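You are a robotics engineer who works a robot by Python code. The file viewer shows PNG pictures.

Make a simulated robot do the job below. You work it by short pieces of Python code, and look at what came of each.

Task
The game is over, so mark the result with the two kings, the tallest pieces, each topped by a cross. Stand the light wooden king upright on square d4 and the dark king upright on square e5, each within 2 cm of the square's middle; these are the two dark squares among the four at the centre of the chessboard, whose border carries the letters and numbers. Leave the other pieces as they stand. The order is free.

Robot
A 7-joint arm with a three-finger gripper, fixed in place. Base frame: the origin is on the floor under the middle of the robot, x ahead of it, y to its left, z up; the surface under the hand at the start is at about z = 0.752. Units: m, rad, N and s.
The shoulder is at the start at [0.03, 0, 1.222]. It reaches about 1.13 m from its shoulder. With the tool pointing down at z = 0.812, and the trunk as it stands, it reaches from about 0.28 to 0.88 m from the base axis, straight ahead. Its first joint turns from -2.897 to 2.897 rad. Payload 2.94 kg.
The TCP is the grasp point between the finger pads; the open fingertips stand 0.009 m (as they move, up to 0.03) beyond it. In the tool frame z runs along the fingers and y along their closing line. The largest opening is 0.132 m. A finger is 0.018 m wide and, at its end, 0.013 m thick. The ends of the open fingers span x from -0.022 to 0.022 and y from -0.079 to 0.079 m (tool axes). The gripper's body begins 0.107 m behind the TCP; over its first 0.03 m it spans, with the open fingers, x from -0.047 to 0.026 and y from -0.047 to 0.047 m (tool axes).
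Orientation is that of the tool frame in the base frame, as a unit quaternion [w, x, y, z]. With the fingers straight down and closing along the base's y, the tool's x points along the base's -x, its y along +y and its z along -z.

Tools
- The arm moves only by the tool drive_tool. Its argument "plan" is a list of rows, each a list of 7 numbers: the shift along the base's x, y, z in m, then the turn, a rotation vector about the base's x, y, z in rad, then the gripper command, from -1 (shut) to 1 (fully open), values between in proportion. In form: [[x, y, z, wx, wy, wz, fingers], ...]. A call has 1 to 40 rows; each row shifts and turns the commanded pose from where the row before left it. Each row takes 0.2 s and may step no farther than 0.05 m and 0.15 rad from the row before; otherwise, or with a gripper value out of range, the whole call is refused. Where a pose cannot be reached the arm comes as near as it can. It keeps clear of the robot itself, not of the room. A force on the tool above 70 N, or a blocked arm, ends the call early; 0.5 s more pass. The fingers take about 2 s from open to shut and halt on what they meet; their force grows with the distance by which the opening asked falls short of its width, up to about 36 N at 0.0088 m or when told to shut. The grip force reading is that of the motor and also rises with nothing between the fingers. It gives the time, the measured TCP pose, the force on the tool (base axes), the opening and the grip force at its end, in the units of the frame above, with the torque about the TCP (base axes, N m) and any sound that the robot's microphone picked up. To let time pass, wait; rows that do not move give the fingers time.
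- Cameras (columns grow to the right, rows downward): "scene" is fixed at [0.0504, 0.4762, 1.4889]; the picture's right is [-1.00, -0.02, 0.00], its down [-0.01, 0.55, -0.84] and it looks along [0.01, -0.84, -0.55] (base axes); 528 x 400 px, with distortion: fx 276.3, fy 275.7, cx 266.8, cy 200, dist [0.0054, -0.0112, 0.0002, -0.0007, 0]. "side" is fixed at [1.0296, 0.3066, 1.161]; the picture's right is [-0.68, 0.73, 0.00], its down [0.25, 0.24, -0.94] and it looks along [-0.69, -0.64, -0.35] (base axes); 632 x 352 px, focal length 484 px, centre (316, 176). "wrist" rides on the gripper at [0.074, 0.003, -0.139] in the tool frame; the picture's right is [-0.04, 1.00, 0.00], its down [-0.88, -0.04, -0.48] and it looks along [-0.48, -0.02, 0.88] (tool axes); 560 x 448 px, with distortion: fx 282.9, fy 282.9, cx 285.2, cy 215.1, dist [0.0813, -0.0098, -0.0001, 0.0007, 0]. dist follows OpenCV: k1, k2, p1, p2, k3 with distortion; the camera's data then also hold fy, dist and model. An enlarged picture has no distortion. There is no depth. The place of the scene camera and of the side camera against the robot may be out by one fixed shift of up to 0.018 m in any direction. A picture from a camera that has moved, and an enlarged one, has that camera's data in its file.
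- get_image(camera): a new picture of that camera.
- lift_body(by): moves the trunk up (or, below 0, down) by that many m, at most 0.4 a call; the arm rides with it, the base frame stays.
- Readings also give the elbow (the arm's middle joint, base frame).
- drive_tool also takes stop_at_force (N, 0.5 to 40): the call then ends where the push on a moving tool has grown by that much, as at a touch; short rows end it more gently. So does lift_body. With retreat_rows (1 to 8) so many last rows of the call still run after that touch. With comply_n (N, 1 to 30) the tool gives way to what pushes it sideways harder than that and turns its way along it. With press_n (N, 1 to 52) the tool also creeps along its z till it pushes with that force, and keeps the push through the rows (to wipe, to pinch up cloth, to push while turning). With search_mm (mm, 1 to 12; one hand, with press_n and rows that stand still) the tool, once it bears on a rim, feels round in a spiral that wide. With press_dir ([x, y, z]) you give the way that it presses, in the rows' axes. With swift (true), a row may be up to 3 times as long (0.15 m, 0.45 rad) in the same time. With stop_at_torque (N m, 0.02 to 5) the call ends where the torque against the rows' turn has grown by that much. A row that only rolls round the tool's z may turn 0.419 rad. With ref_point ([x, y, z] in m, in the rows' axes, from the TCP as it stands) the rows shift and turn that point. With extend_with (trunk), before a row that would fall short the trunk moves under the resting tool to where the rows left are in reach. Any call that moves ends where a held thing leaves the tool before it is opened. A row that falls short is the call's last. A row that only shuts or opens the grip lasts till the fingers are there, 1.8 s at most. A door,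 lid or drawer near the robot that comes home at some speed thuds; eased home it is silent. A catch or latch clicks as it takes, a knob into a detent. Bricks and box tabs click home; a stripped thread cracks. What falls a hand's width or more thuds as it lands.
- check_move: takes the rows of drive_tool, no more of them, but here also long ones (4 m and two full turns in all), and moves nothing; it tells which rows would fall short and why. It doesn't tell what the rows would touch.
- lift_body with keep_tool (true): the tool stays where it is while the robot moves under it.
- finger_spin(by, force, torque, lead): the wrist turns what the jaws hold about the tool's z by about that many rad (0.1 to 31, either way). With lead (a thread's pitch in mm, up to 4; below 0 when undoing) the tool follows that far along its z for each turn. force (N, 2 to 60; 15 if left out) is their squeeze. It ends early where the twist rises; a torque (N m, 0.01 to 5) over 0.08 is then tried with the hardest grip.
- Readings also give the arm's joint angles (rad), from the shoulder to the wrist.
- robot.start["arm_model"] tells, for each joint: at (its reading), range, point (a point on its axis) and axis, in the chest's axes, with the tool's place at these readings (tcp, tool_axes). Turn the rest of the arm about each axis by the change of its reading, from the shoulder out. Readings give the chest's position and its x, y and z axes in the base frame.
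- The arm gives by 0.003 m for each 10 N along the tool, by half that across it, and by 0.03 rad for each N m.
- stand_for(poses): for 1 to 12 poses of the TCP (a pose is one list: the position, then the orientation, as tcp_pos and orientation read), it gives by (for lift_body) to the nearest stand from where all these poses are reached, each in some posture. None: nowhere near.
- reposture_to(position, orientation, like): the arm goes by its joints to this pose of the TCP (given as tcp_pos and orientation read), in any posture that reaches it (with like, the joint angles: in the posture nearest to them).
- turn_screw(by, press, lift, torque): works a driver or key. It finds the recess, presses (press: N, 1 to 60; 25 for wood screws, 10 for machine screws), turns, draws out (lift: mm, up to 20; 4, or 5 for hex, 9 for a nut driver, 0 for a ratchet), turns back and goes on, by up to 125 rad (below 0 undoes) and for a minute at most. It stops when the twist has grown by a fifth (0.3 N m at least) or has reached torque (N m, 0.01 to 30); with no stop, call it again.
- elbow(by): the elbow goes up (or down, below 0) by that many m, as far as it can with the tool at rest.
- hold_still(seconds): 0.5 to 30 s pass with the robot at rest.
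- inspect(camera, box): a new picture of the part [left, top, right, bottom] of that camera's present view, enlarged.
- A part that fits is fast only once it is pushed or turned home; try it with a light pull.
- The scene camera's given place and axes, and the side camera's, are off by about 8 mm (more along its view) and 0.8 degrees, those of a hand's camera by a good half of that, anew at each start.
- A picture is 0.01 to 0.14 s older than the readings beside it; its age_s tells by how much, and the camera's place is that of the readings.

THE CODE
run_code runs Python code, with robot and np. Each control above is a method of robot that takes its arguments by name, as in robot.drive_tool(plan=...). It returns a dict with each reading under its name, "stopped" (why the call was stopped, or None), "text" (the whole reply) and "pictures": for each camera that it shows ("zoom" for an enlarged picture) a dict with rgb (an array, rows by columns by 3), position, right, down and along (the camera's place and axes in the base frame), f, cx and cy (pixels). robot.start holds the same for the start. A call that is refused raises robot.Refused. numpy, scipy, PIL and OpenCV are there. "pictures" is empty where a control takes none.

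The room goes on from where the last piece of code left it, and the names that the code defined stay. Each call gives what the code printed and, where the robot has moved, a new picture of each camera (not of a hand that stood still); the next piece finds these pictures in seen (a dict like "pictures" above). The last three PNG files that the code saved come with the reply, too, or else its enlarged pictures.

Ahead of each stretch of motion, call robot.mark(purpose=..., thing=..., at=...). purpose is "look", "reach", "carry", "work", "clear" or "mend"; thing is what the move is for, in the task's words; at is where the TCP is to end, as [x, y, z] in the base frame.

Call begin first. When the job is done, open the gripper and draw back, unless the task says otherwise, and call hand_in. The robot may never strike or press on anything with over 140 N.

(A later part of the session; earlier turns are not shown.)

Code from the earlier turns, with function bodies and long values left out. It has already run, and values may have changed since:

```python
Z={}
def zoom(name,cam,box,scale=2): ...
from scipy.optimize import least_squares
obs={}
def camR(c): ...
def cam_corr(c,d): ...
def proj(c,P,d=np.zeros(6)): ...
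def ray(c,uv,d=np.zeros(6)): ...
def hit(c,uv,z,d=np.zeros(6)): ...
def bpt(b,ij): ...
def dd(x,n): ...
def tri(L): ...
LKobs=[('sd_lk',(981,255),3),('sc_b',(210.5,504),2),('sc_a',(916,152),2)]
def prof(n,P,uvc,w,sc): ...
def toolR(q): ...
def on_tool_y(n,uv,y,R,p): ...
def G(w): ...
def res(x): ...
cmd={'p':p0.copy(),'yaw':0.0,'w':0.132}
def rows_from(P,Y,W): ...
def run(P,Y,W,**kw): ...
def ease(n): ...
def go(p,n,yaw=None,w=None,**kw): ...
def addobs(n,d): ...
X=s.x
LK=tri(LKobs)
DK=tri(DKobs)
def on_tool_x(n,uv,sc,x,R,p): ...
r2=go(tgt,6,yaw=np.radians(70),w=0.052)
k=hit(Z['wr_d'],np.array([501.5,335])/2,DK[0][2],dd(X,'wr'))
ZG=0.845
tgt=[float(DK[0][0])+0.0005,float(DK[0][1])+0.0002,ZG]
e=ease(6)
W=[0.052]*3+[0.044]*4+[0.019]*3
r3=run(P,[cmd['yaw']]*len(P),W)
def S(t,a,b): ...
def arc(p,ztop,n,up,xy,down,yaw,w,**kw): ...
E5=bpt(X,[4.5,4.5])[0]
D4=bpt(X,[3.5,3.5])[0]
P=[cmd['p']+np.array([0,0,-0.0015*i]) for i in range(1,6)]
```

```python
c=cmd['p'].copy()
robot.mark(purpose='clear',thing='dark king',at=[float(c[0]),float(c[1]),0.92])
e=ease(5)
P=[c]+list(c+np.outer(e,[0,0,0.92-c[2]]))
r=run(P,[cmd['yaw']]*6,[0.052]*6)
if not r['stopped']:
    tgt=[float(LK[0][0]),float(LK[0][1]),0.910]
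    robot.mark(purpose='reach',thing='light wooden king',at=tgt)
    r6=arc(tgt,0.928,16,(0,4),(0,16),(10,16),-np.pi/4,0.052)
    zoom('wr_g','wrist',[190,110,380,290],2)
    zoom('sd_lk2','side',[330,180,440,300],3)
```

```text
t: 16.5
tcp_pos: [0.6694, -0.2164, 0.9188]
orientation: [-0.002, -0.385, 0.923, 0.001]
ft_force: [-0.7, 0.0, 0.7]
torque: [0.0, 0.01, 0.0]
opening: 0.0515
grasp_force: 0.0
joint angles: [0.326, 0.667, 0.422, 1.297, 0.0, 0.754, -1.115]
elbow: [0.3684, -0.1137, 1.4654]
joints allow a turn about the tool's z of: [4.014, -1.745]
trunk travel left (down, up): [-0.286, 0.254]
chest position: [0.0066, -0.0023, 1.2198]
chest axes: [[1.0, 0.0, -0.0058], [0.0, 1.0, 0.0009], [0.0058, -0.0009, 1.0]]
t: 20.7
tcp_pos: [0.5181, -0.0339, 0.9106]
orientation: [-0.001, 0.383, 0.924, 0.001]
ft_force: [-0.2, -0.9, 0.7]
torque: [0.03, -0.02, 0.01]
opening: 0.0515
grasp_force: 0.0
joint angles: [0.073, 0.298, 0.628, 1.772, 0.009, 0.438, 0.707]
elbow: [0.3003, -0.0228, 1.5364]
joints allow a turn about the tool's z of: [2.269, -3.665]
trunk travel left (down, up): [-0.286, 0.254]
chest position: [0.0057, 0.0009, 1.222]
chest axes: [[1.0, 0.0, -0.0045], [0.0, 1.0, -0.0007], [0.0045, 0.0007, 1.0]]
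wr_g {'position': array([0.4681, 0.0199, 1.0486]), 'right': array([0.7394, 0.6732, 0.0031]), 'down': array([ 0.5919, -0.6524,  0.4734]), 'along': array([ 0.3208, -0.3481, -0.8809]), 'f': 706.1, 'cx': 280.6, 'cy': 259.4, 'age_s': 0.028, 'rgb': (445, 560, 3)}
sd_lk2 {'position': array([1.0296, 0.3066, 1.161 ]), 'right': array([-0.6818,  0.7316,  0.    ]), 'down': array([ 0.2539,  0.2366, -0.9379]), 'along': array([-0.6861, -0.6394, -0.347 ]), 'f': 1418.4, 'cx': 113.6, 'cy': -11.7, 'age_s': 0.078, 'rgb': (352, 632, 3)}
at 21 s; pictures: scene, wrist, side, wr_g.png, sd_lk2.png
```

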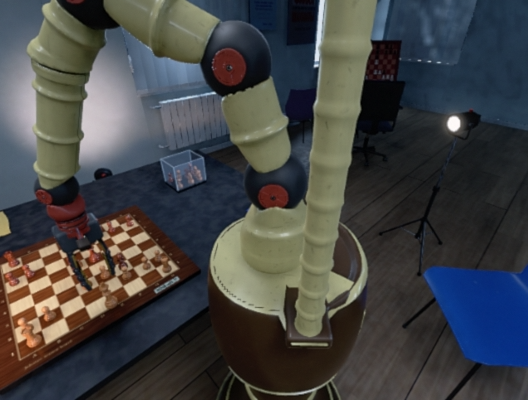

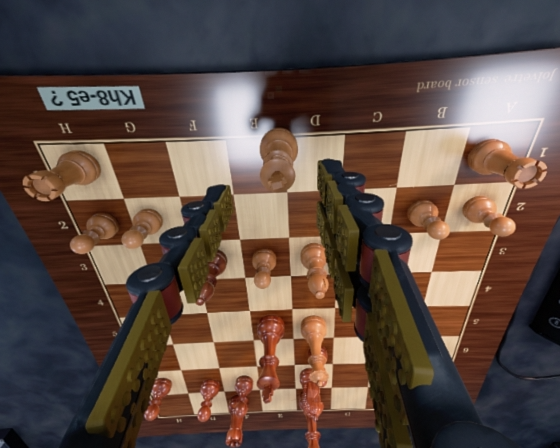

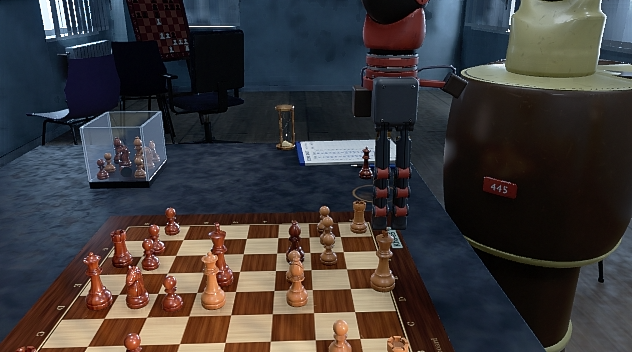

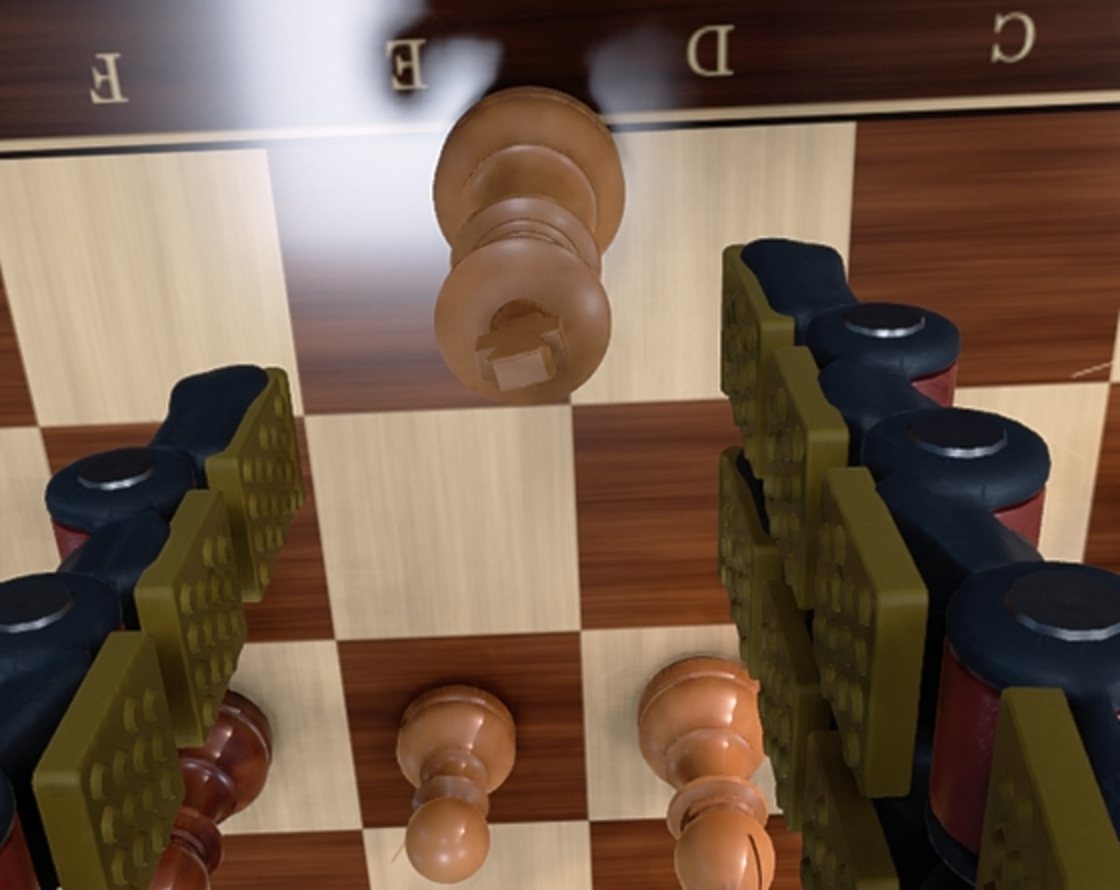

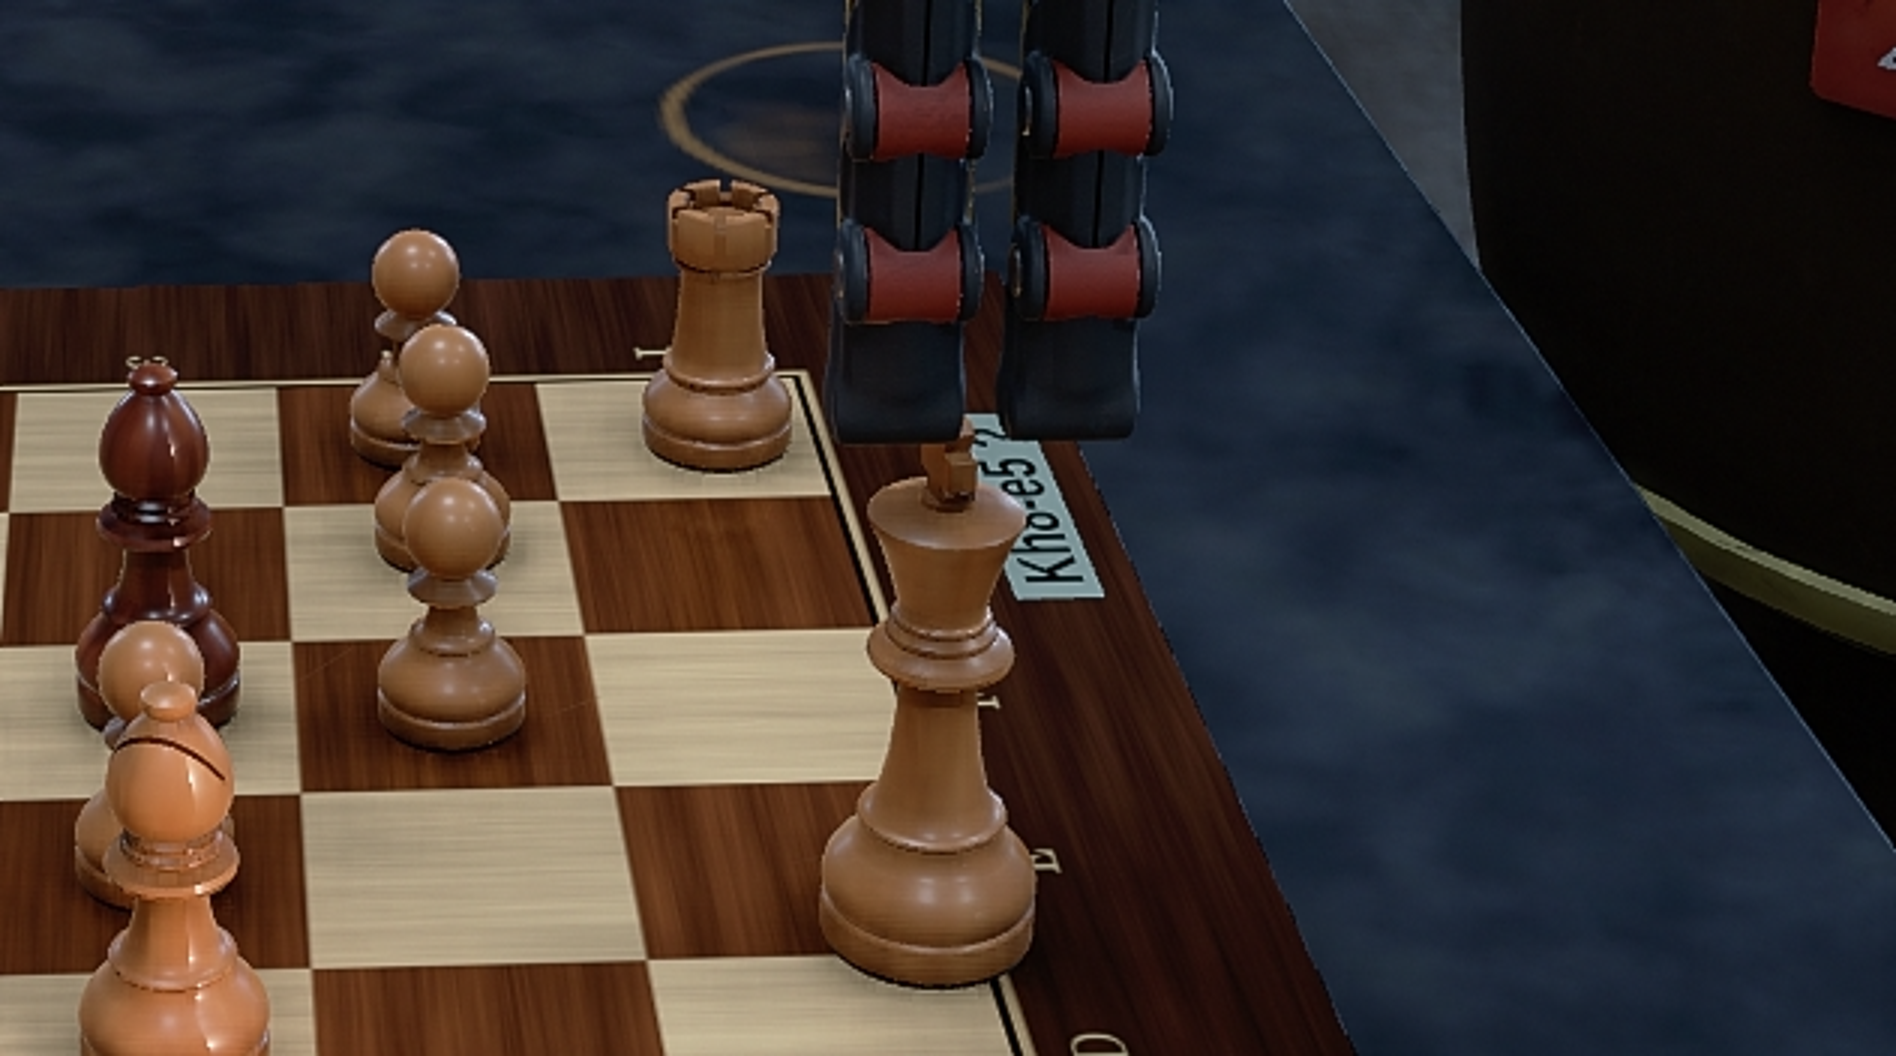

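```python
k=hit(Z['wr_g'],np.array([523,322])/2,LK[0][2],dd(X,'wr'));print(k,LK[0])
assert np.linalg.norm(k-LK[0])<0.003
m=(k+LK[0])/2
tgt=[float(m[0])-0.0005,float(m[1])+0.0004,ZG]
robot.mark(purpose='reach',thing='light wooden king',at=tgt)
e=ease(6)
P=list(cmd['p']+np.outer(e,np.array(tgt)-cmd['p']))+[np.array(tgt)]*4
W=[0.052]*3+[0.044]*4+[0.019]*3
r7=run(P,[cmd['yaw']]*len(P),W)
zoom('wr_h','wrist',[190,110,380,320],2)
zoom('sc_lk3','scene',[60,245,150,320],2)
```

```text
[ 0.519  -0.0295  0.8513] [ 0.5165 -0.0327  0.8513]
Traceback (most recent call last):
  File "code17", line 2, in <module>
    assert np.linalg.norm(k-LK[0])<0.003
           ^^^^^^^^^^^^^^^^^^^^^^^^^^^^^
AssertionError
at 21 s; pictures: none, as the robot has not moved
```

```python
addobs('wr_g',{(5,1):(304,415),(5,2):(336,639),(4,2):(581,630),(5,3):(362,829),(4,3):(589,820),(6,1):(39,426)})
addobs('wr_f',{(5,6):(215,211),(5,5):(420,203),(5,4):(627,195),(5,3):(833,187),(4,6):(253,402),(4,3):(815,381),(4,7):(69,409),(5,2):(1039,179),(2,2):(945,674)})
addobs('wr_d',{(7,7):(485,488),(6,7):(399,685),(6,6):(617,758)})
for n in ['wr_a','wr_b','wr_c','wr_d','wr_f','wr_g']:
    ij,uv=obs[n];print(n,np.mean([hit(Z[n],u,X[2],dd(X,'wr'))-bpt(X,i)[0] for i,u in zip(ij,uv)],0))
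Xold=X.copy()
s=least_squares(res,X,x_scale=0.01); X=s.x
print(X[:5]); print(X[5:].reshape(3,6)); print(s.fun[-24:])
for n in ['wr_a','wr_b','wr_c','wr_d','wr_f','wr_g']:
    ij,uv=obs[n];print(n,np.mean([hit(Z[n],u,X[2],dd(X,'wr'))-bpt(X,i)[0] for i,u in zip(ij,uv)],0))
print(tri(LKobs),hit(Z['wr_g'],np.array([523,322])/2,tri(LKobs)[0][2],dd(X,'wr')))
X=Xold
for n,r,uv in (('wr_d',r2,(501.5,335)),('wr_e',r3,(510,480)),('wr_g',r6,(523,322))):
    print(n,toolR(r['orientation']).T@(hit(Z[n],np.array(uv)/2,0.8512,dd(X,'wr'))-np.array(r['tcp_pos'])))
```

```text
wr_a [-0. -0.  0.]
wr_b [-0. -0. -0.]
wr_c [0. 0. 0.]
wr_d [-0.0015  0.0001  0.    ]
wr_f [0.0004 0.0009 0.    ]
wr_g [0.0025 0.003  0.    ]
[ 0.6714 -0.1771  0.7726 -2.3603  0.055 ]
[[ 0.0054  0.0052 -0.0086  0.0014 -0.0013 -0.0021]
 [ 0.0005 -0.0006 -0.0049  0.0087  0.0076  0.005 ]
 [ 0.0061 -0.0038  0.0093 -0.0006  0.0068  0.0021]]
[ 4.2559  0.9345 -0.2088 -0.249  -1.8187  0.3451  3.9616  0.3608  0.122
 -0.1628 -2.0073  0.2443  2.1496 -0.2389 -0.845  -0.5925  2.1216 -0.7322
  0.4401  1.1112  1.878   0.0753  2.4373 -0.6845]
wr_a [ 0.     -0.0003  0.    ]
wr_b [ 0.     -0.0002 -0.    ]
wr_c [0.     0.0004 0.    ]
wr_d [-0.0003  0.0006  0.    ]
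wr_f [-0.0001 -0.0003  0.    ]
wr_g [0.0001 0.0004 0.    ]
(array([ 0.518 , -0.0308,  0.8504]), array([0.    , 0.0002, 0.0003])) [ 0.5178 -0.0307  0.8504]
wr_d [0.0003 0.0014 0.0592]
wr_e [ 0.0019  0.0036 -0.0046]
wr_g [0.0024 0.0037 0.0594]
at 21 s; pictures: none, as the robot has not moved
```

```python
tgt=[0.5170,-0.0320,ZG]
robot.mark(purpose='reach',thing='light wooden king',at=tgt)
e=ease(6)
P=list(cmd['p']+np.outer(e,np.array(tgt)-cmd['p']))+[np.array(tgt)]*4
W=[0.052]*3+[0.044]*4+[0.019]*3
r7=run(P,[cmd['yaw']]*len(P),W)
zoom('wr_h','wrist',[190,110,380,320],2)
zoom('sc_lk3','scene',[60,245,150,320],2)
```

```text
t: 23.5
tcp_pos: [0.5186, -0.0336, 0.8449]
orientation: [-0.003, 0.383, 0.924, 0.0]
ft_force: [-0.7, -0.1, -0.6]
mean force: [0.22, -0.16, 0.09]
torque: [-0.02, -0.01, -0.01]
opening: 0.0228
grasp_force: 12.0
joint angles: [0.07, 0.417, 0.679, 1.705, 0.007, 0.34, 0.71]
elbow: [0.337, -0.0187, 1.4919]
joints allow a turn about the tool's z of: [2.269, -3.665]
trunk travel left (down, up): [-0.286, 0.254]
chest position: [0.006, 0.0009, 1.222]
chest axes: [[1.0, 0.0, -0.0048], [0.0, 1.0, -0.0006], [0.0048, 0.0006, 1.0]]
wr_h {'position': array([0.4695, 0.0202, 0.984 ]), 'right': array([ 0.7384,  0.6745, -0.0019]), 'down': array([ 0.5958, -0.651 ,  0.4704]), 'along': array([ 0.3161, -0.3484, -0.8824]), 'f': 606.5, 'cx': 280.4, 'cy': 222.8, 'age_s': 0.039, 'rgb': (445, 560, 3)}
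sc_lk3 {'position': array([0.0504, 0.4762, 1.4889]), 'right': array([-0.9999, -0.0158,  0.    ]), 'down': array([-0.0086,  0.5463, -0.8375]), 'along': array([ 0.0133, -0.8374, -0.5464]), 'f': 1464.6, 'cx': 1121.1, 'cy': -238.7, 'age_s': 0.069, 'rgb': (399, 528, 3)}
at 24 s; pictures: scene, wrist, side, wr_h.png, sc_lk3.png
```

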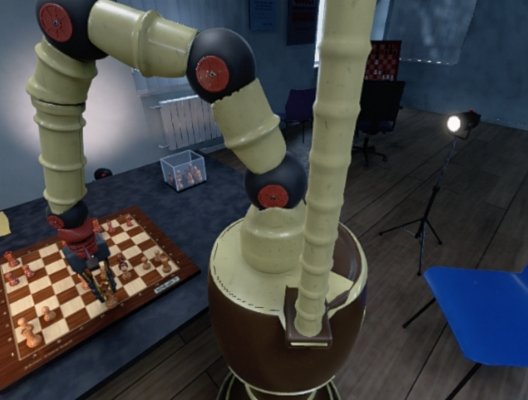

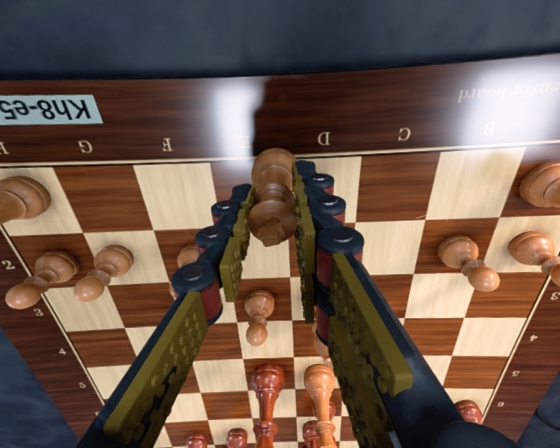

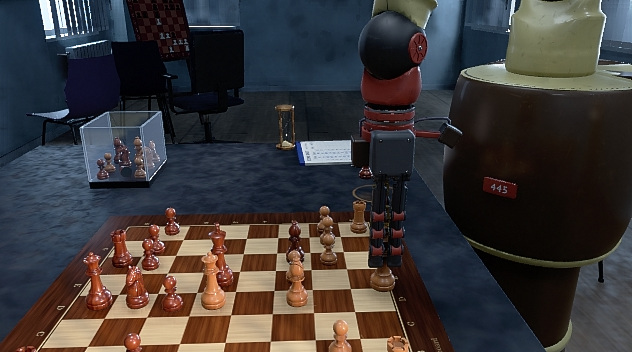

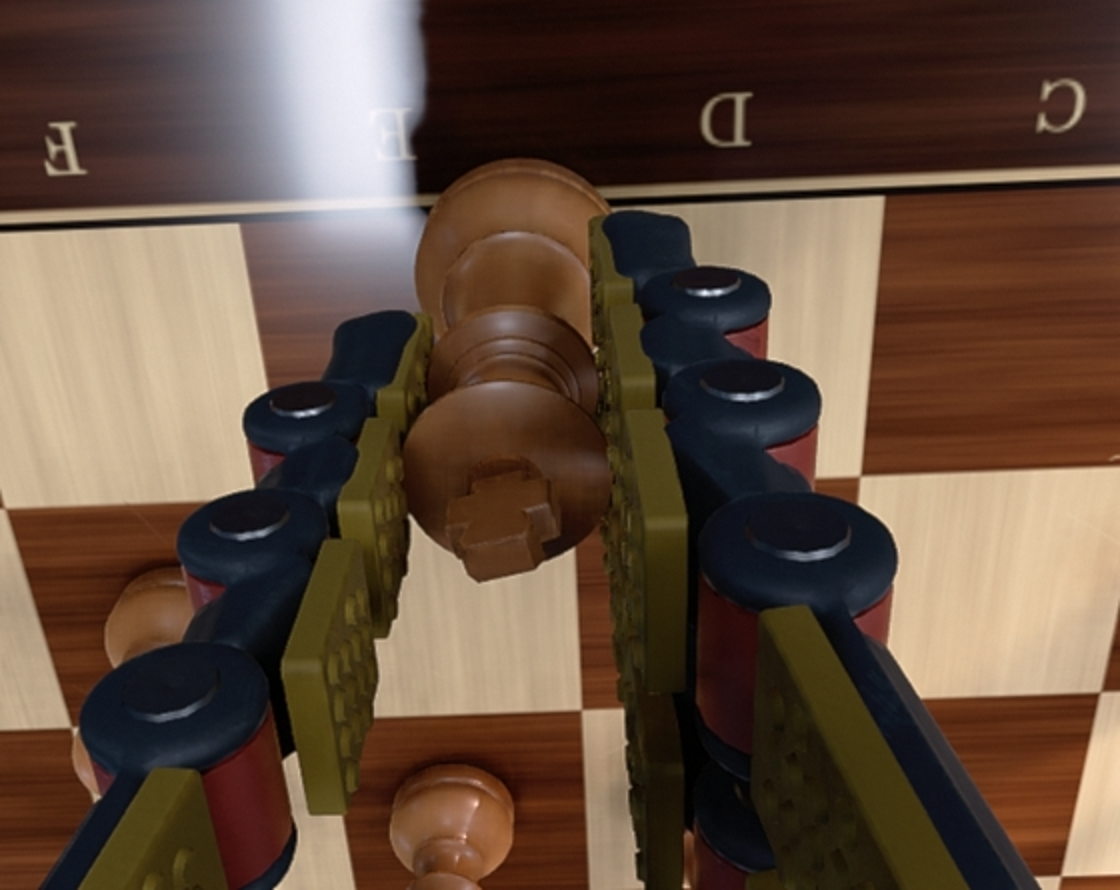

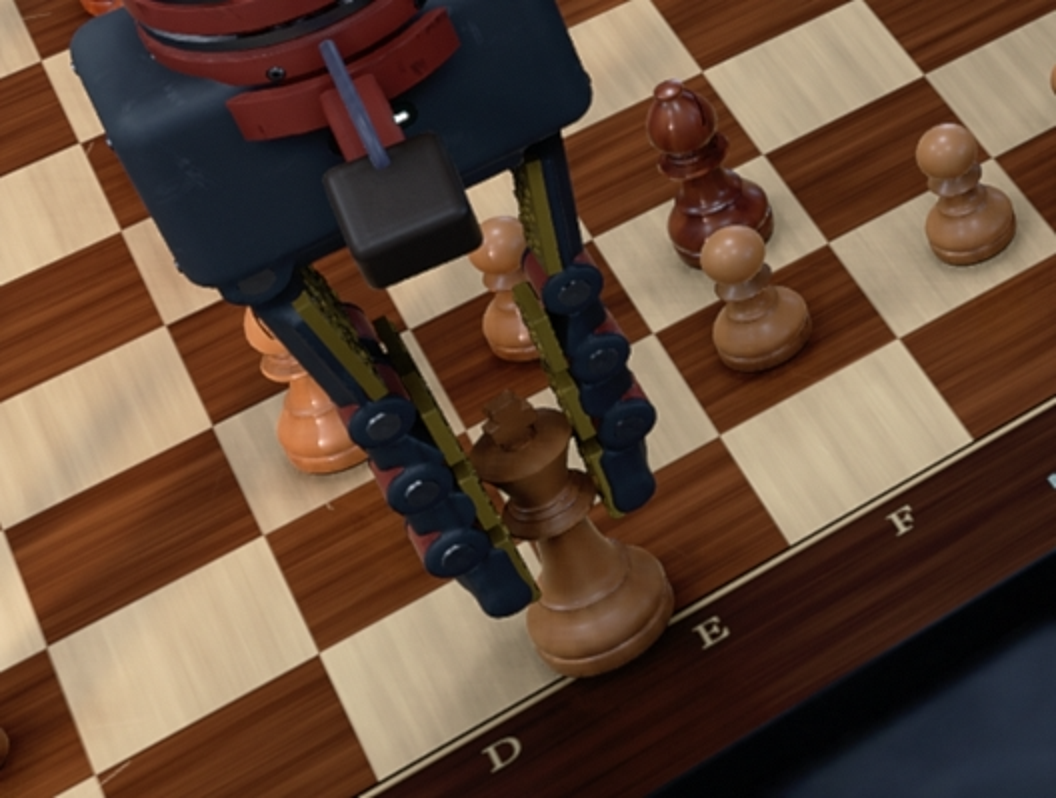

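```python
robot.mark(purpose='carry',thing='light wooden king',at=[float(D4[0]),float(D4[1]),ZG])
r8=arc([D4[0],D4[1],ZG+0.08],ZG+0.10,13,(0,6),(4,12),(10,13),-np.pi/4,0.019)
zoom('wr_i','wrist',[150,60,420,330],2)
zoom('sd_lk4','side',[190,170,320,320],3)
```

```text
t: 27.1
tcp_pos: [0.6709, -0.1391, 0.9247]
orientation: [-0.001, 0.384, 0.924, 0.0]
ft_force: [0.7, 0.2, -0.9]
torque: [0.0, -0.04, -0.01]
opening: 0.0228
grasp_force: 11.6
joint angles: [0.216, 0.609, 0.457, 1.344, 0.002, 0.728, 0.569]
elbow: [0.3672, -0.0749, 1.4788]
joints allow a turn about the tool's z of: [2.443, -3.491]
trunk travel left (down, up): [-0.286, 0.254]
chest position: [0.0073, -0.0018, 1.2202]
chest axes: [[1.0, 0.0, -0.0058], [0.0, 1.0, 0.0002], [0.0058, -0.0002, 1.0]]
wr_i {'position': array([ 0.621 , -0.0866,  1.0644]), 'right': array([ 0.7379,  0.6748, -0.0013]), 'down': array([ 0.5952, -0.65  ,  0.4723]), 'along': array([ 0.318 , -0.3493, -0.8814]), 'f': 475.3, 'cx': 280.5, 'cy': 254.8, 'age_s': 0.052, 'rgb': (445, 560, 3)}
sd_lk4 {'position': array([1.0296, 0.3066, 1.161 ]), 'right': array([-0.6818,  0.7316,  0.    ]), 'down': array([ 0.2539,  0.2366, -0.9379]), 'along': array([-0.6861, -0.6394, -0.347 ]), 'f': 1134.7, 'cx': 459.1, 'cy': 14.1, 'age_s': 0.035, 'rgb': (352, 632, 3)}
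at 27 s; pictures: scene, wrist, side, wr_i.png, sd_lk4.png
```

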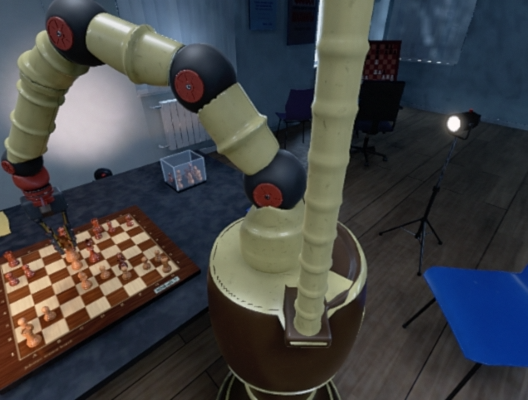

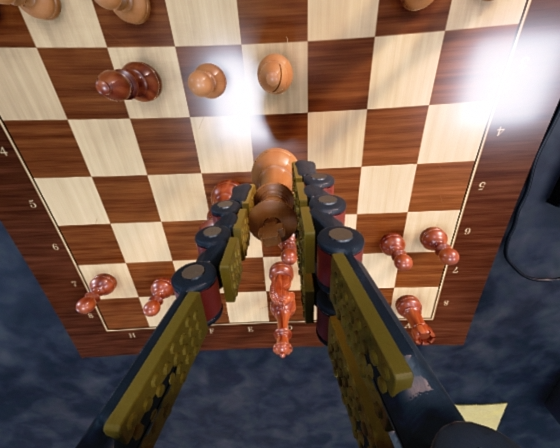

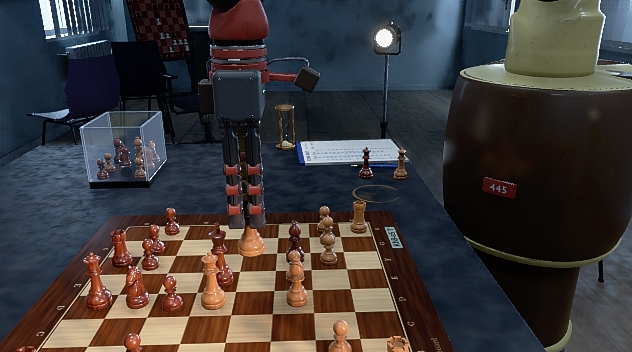

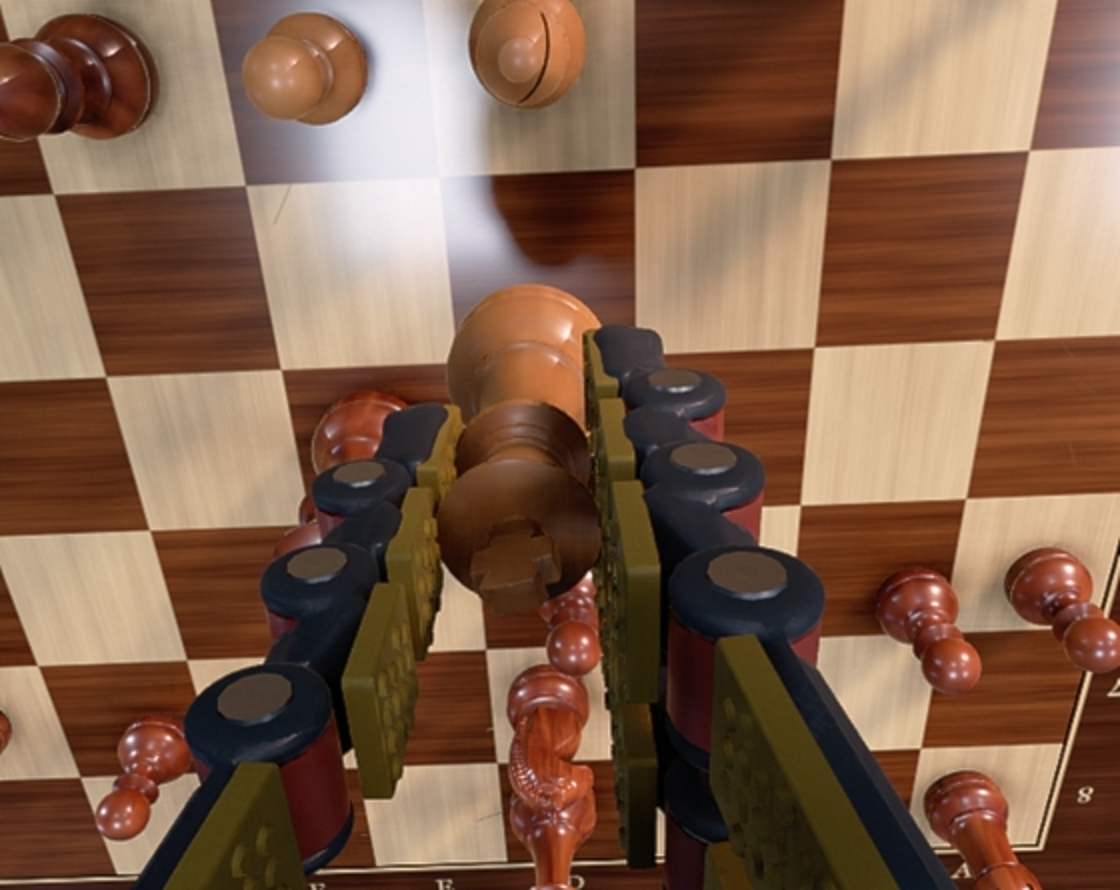

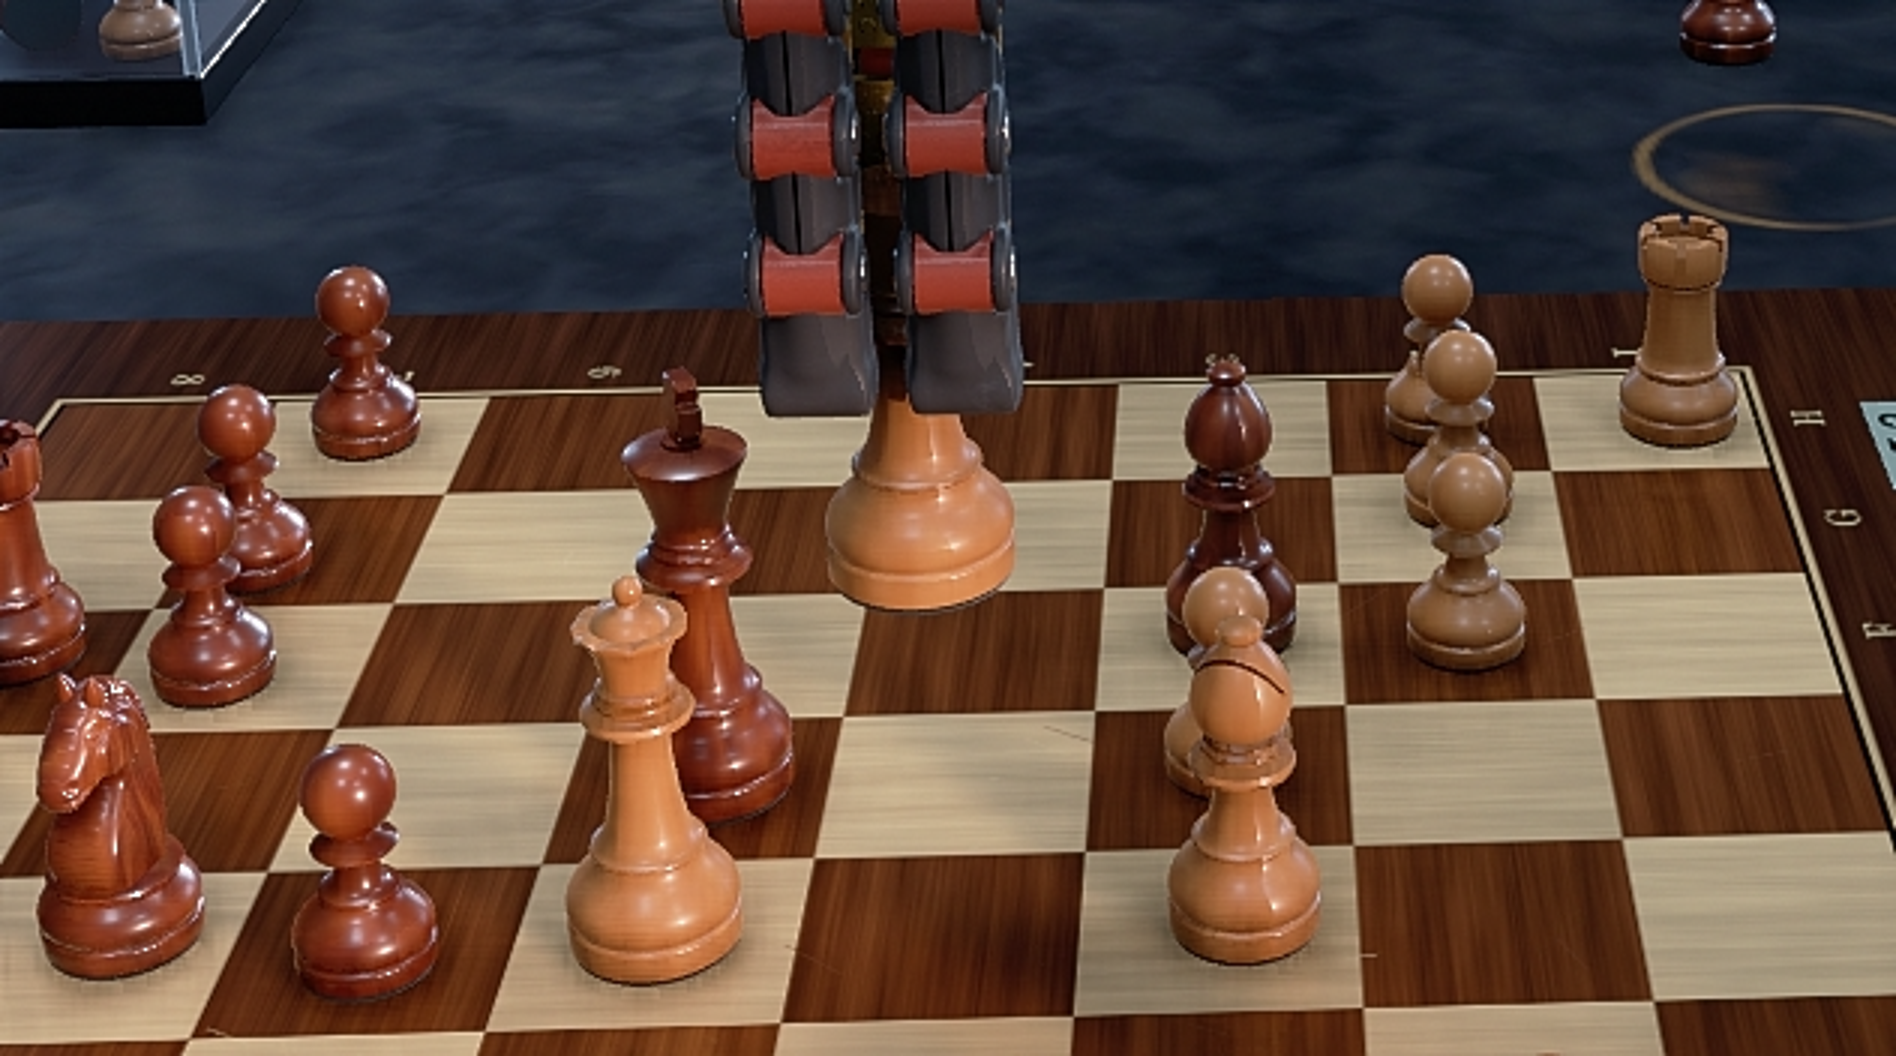

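```python
robot.mark(purpose='carry',thing='light wooden king',at=[float(D4[0]),float(D4[1]),ZG])
r=go([D4[0]-0.0005,D4[1],ZG+0.006],6)
if not r['stopped']:
    P=[cmd['p']+np.array([0,0,-0.0015*i]) for i in range(1,7)]
    r9=run(P,[cmd['yaw']]*6,[0.019]*6,stop_at_force=3)
zoom('sd_lk5','side',[200,215,310,320],3)
```

```text
t: 28.8
tcp_pos: [0.6711, -0.141, 0.8505]
orientation: [-0.001, 0.384, 0.924, 0.0]
ft_force: [-0.5, 0.0, 0.2]
torque: [0.0, 0.04, -0.02]
opening: 0.0228
grasp_force: 11.6
joint angles: [0.216, 0.717, 0.492, 1.295, 0.003, 0.635, 0.567]
elbow: [0.3912, -0.079, 1.4314]
joints allow a turn about the tool's z of: [2.443, -3.491]
trunk travel left (down, up): [-0.286, 0.254]
chest position: [0.0075, -0.0018, 1.2202]
chest axes: [[1.0, 0.0, -0.006], [0.0, 1.0, 0.0003], [0.006, -0.0003, 1.0]]
t: 30.6
tcp_pos: [0.6703, -0.14, 0.8444]
orientation: [-0.002, 0.384, 0.924, 0.001]
ft_force: [0.5, 0.9, 0.4]
torque: [0.01, 0.0, -0.02]
opening: 0.0228
grasp_force: 11.3
joint angles: [0.218, 0.726, 0.494, 1.29, 0.003, 0.628, 0.567]
elbow: [0.3929, -0.0794, 1.4266]
joints allow a turn about the tool's z of: [2.443, -3.491]
trunk travel left (down, up): [-0.286, 0.254]
chest position: [0.0076, -0.0019, 1.2202]
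chest axes: [[1.0, 0.0, -0.006], [0.0, 1.0, 0.0003], [0.006, -0.0003, 1.0]]
stopped in row 6: the force on the tool changed by as much as was asked; the commanded pose now lies on the row's line, as far along as the tool got
sd_lk5 {'position': array([1.0296, 0.3066, 1.161 ]), 'right': array([-0.6818,  0.7316,  0.    ]), 'down': array([ 0.2539,  0.2366, -0.9379]), 'along': array([-0.6861, -0.6394, -0.347 ]), 'f': 1621.1, 'cx': 520.5, 'cy': -130.7, 'age_s': 0.062, 'rgb': (352, 632, 3)}
at 31 s; pictures: scene, wrist, side, sd_lk5.png
```

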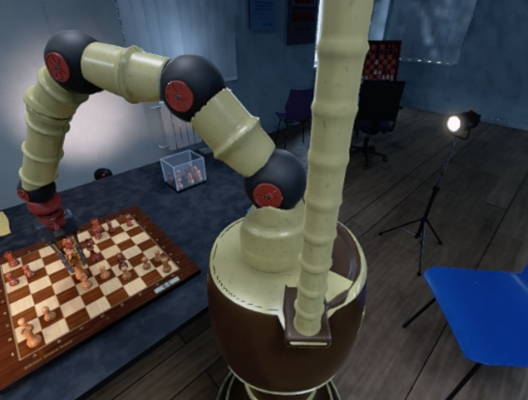

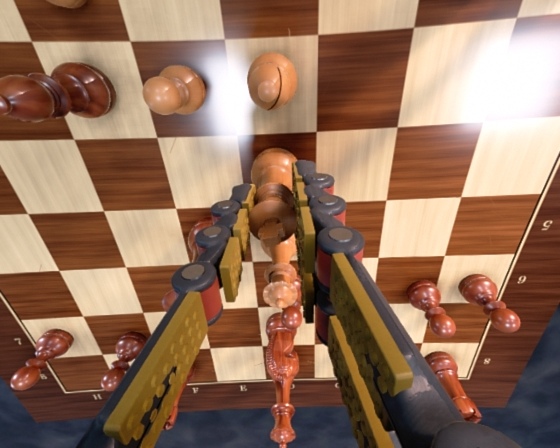

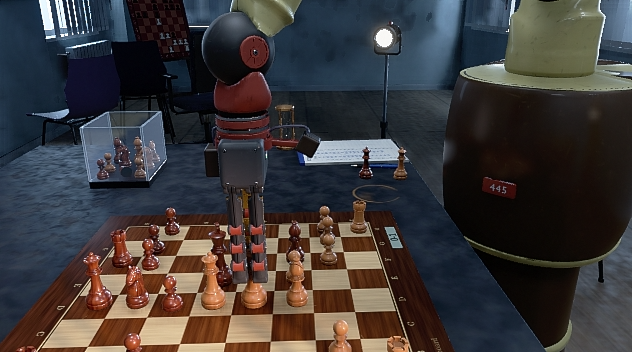

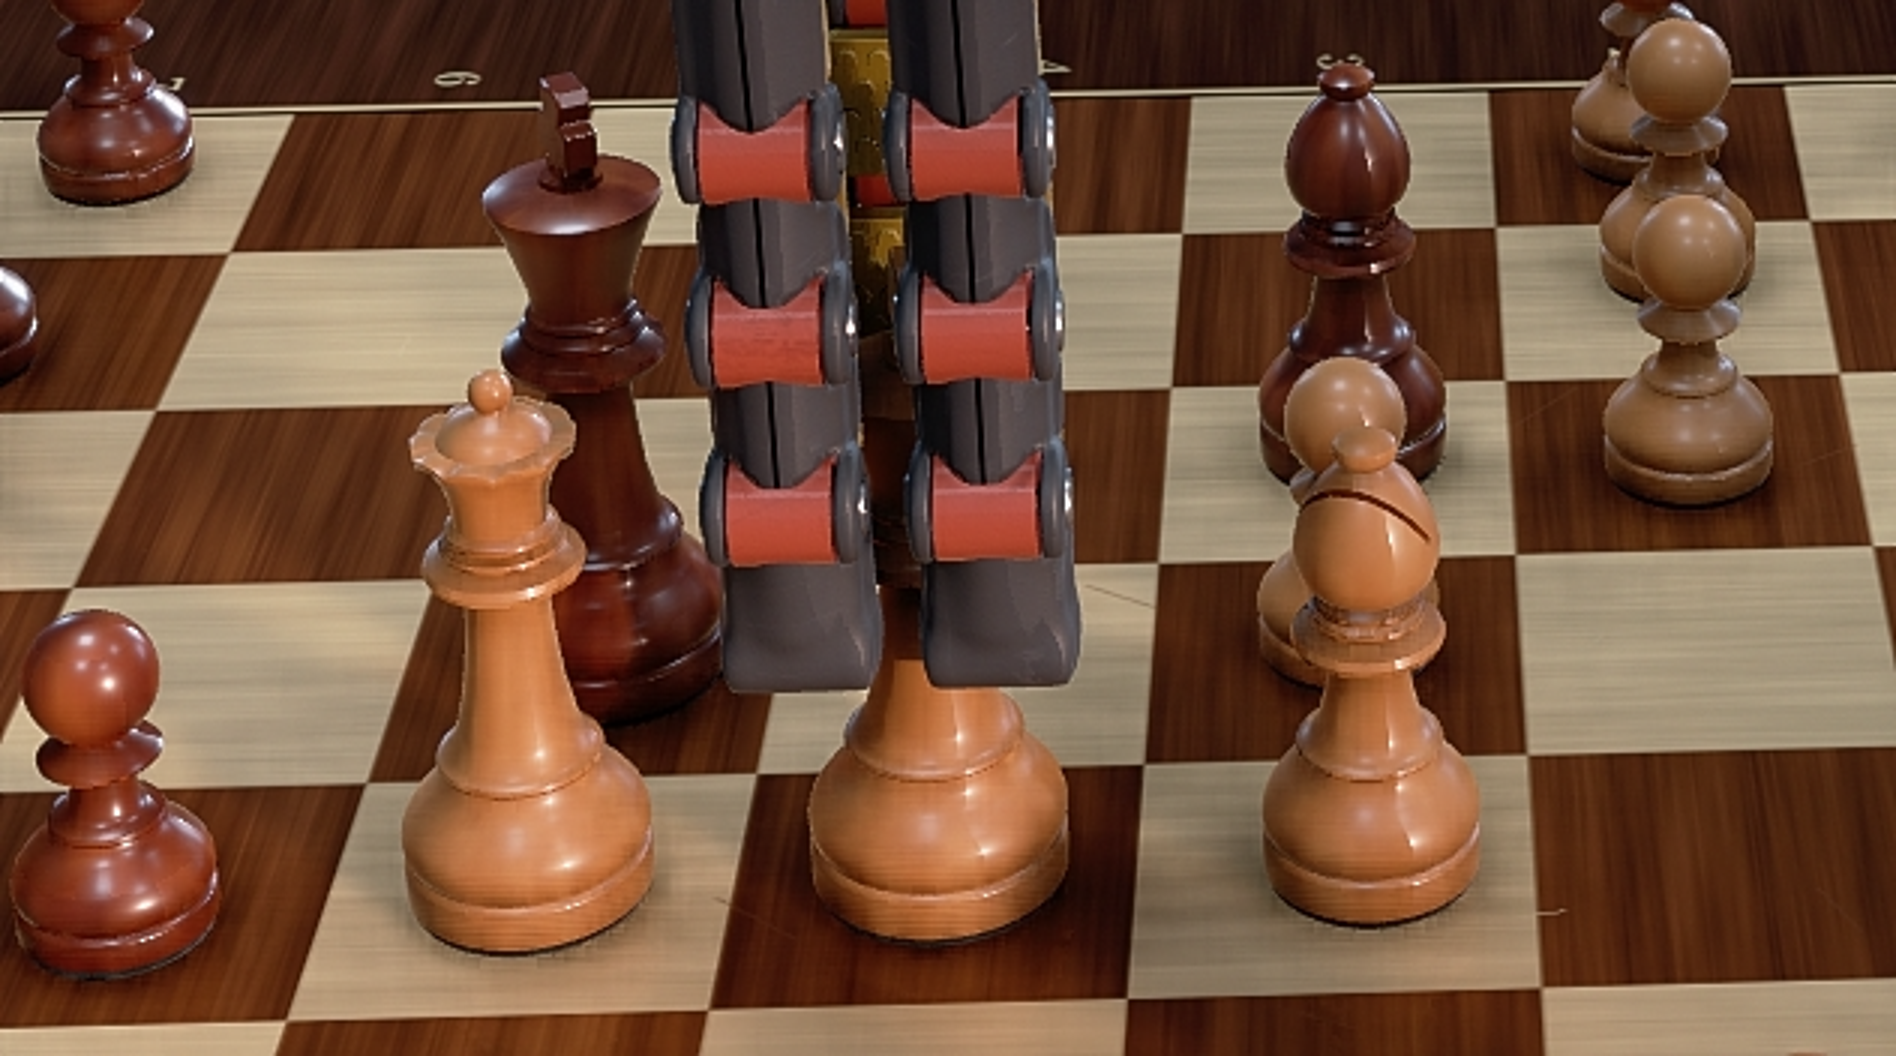

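```python
c=cmd['p'].copy()
robot.mark(purpose='clear',thing='light wooden king',at=[float(c[0]),float(c[1]),1.01])
e=ease(9)
P=[c]+list(c+np.outer(e,[0,0,1.01-c[2]]))
W=[0.052 if p[2]<0.94 else 0.132 for p in P]
r10=run(P,[cmd['yaw']]*len(P),W)
zoom('sd_end','side',[185,210,305,320],3)
zoom('sc_end','scene',[45,225,125,295],2)
zoom('sc_all','scene',[0,190,210,390],2)
```

```text
t: 33.7
tcp_pos: [0.6711, -0.1394, 1.0095]
orientation: [0.001, 0.382, 0.924, 0.0]
ft_force: [-0.7, -0.2, -0.5]
torque: [0.04, -0.01, -0.01]
opening: 0.1319
grasp_force: 0.0
joint angles: [0.216, 0.499, 0.412, 1.37, 0.0, 0.853, 0.571]
elbow: [0.3325, -0.062, 1.5231]
joints allow a turn about the tool's z of: [2.443, -3.491]
trunk travel left (down, up): [-0.286, 0.254]
chest position: [0.007, -0.0018, 1.2202]
chest axes: [[1.0, 0.0, -0.0056], [0.0, 1.0, 0.0002], [0.0056, -0.0002, 1.0]]
sd_end {'position': array([1.0296, 0.3066, 1.161 ]), 'right': array([-0.6818,  0.7316,  0.    ]), 'down': array([ 0.2539,  0.2366, -0.9379]), 'along': array([-0.6861, -0.6394, -0.347 ]), 'f': 1547.4, 'cx': 543.2, 'cy': -108.8, 'age_s': 0.04, 'rgb': (352, 632, 3)}
sc_end {'position': array([0.0504, 0.4762, 1.4889]), 'right': array([-0.9999, -0.0158,  0.    ]), 'down': array([-0.0086,  0.5463, -0.8375]), 'along': array([ 0.0133, -0.8374, -0.5464]), 'f': 1570.2, 'cx': 1296.4, 'cy': -142.2, 'age_s': 0.087, 'rgb': (399, 528, 3)}
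sc_all {'position': array([0.0504, 0.4762, 1.4889]), 'right': array([-0.9999, -0.0158,  0.    ]), 'down': array([-0.0086,  0.5463, -0.8375]), 'along': array([ 0.0133, -0.8374, -0.5464]), 'f': 543.1, 'cx': 535.2, 'cy': 19.8, 'age_s': 0.087, 'rgb': (399, 528, 3)}
at 34 s; pictures: scene, wrist, side, sd_end.png, sc_end.png, sc_all.png
```

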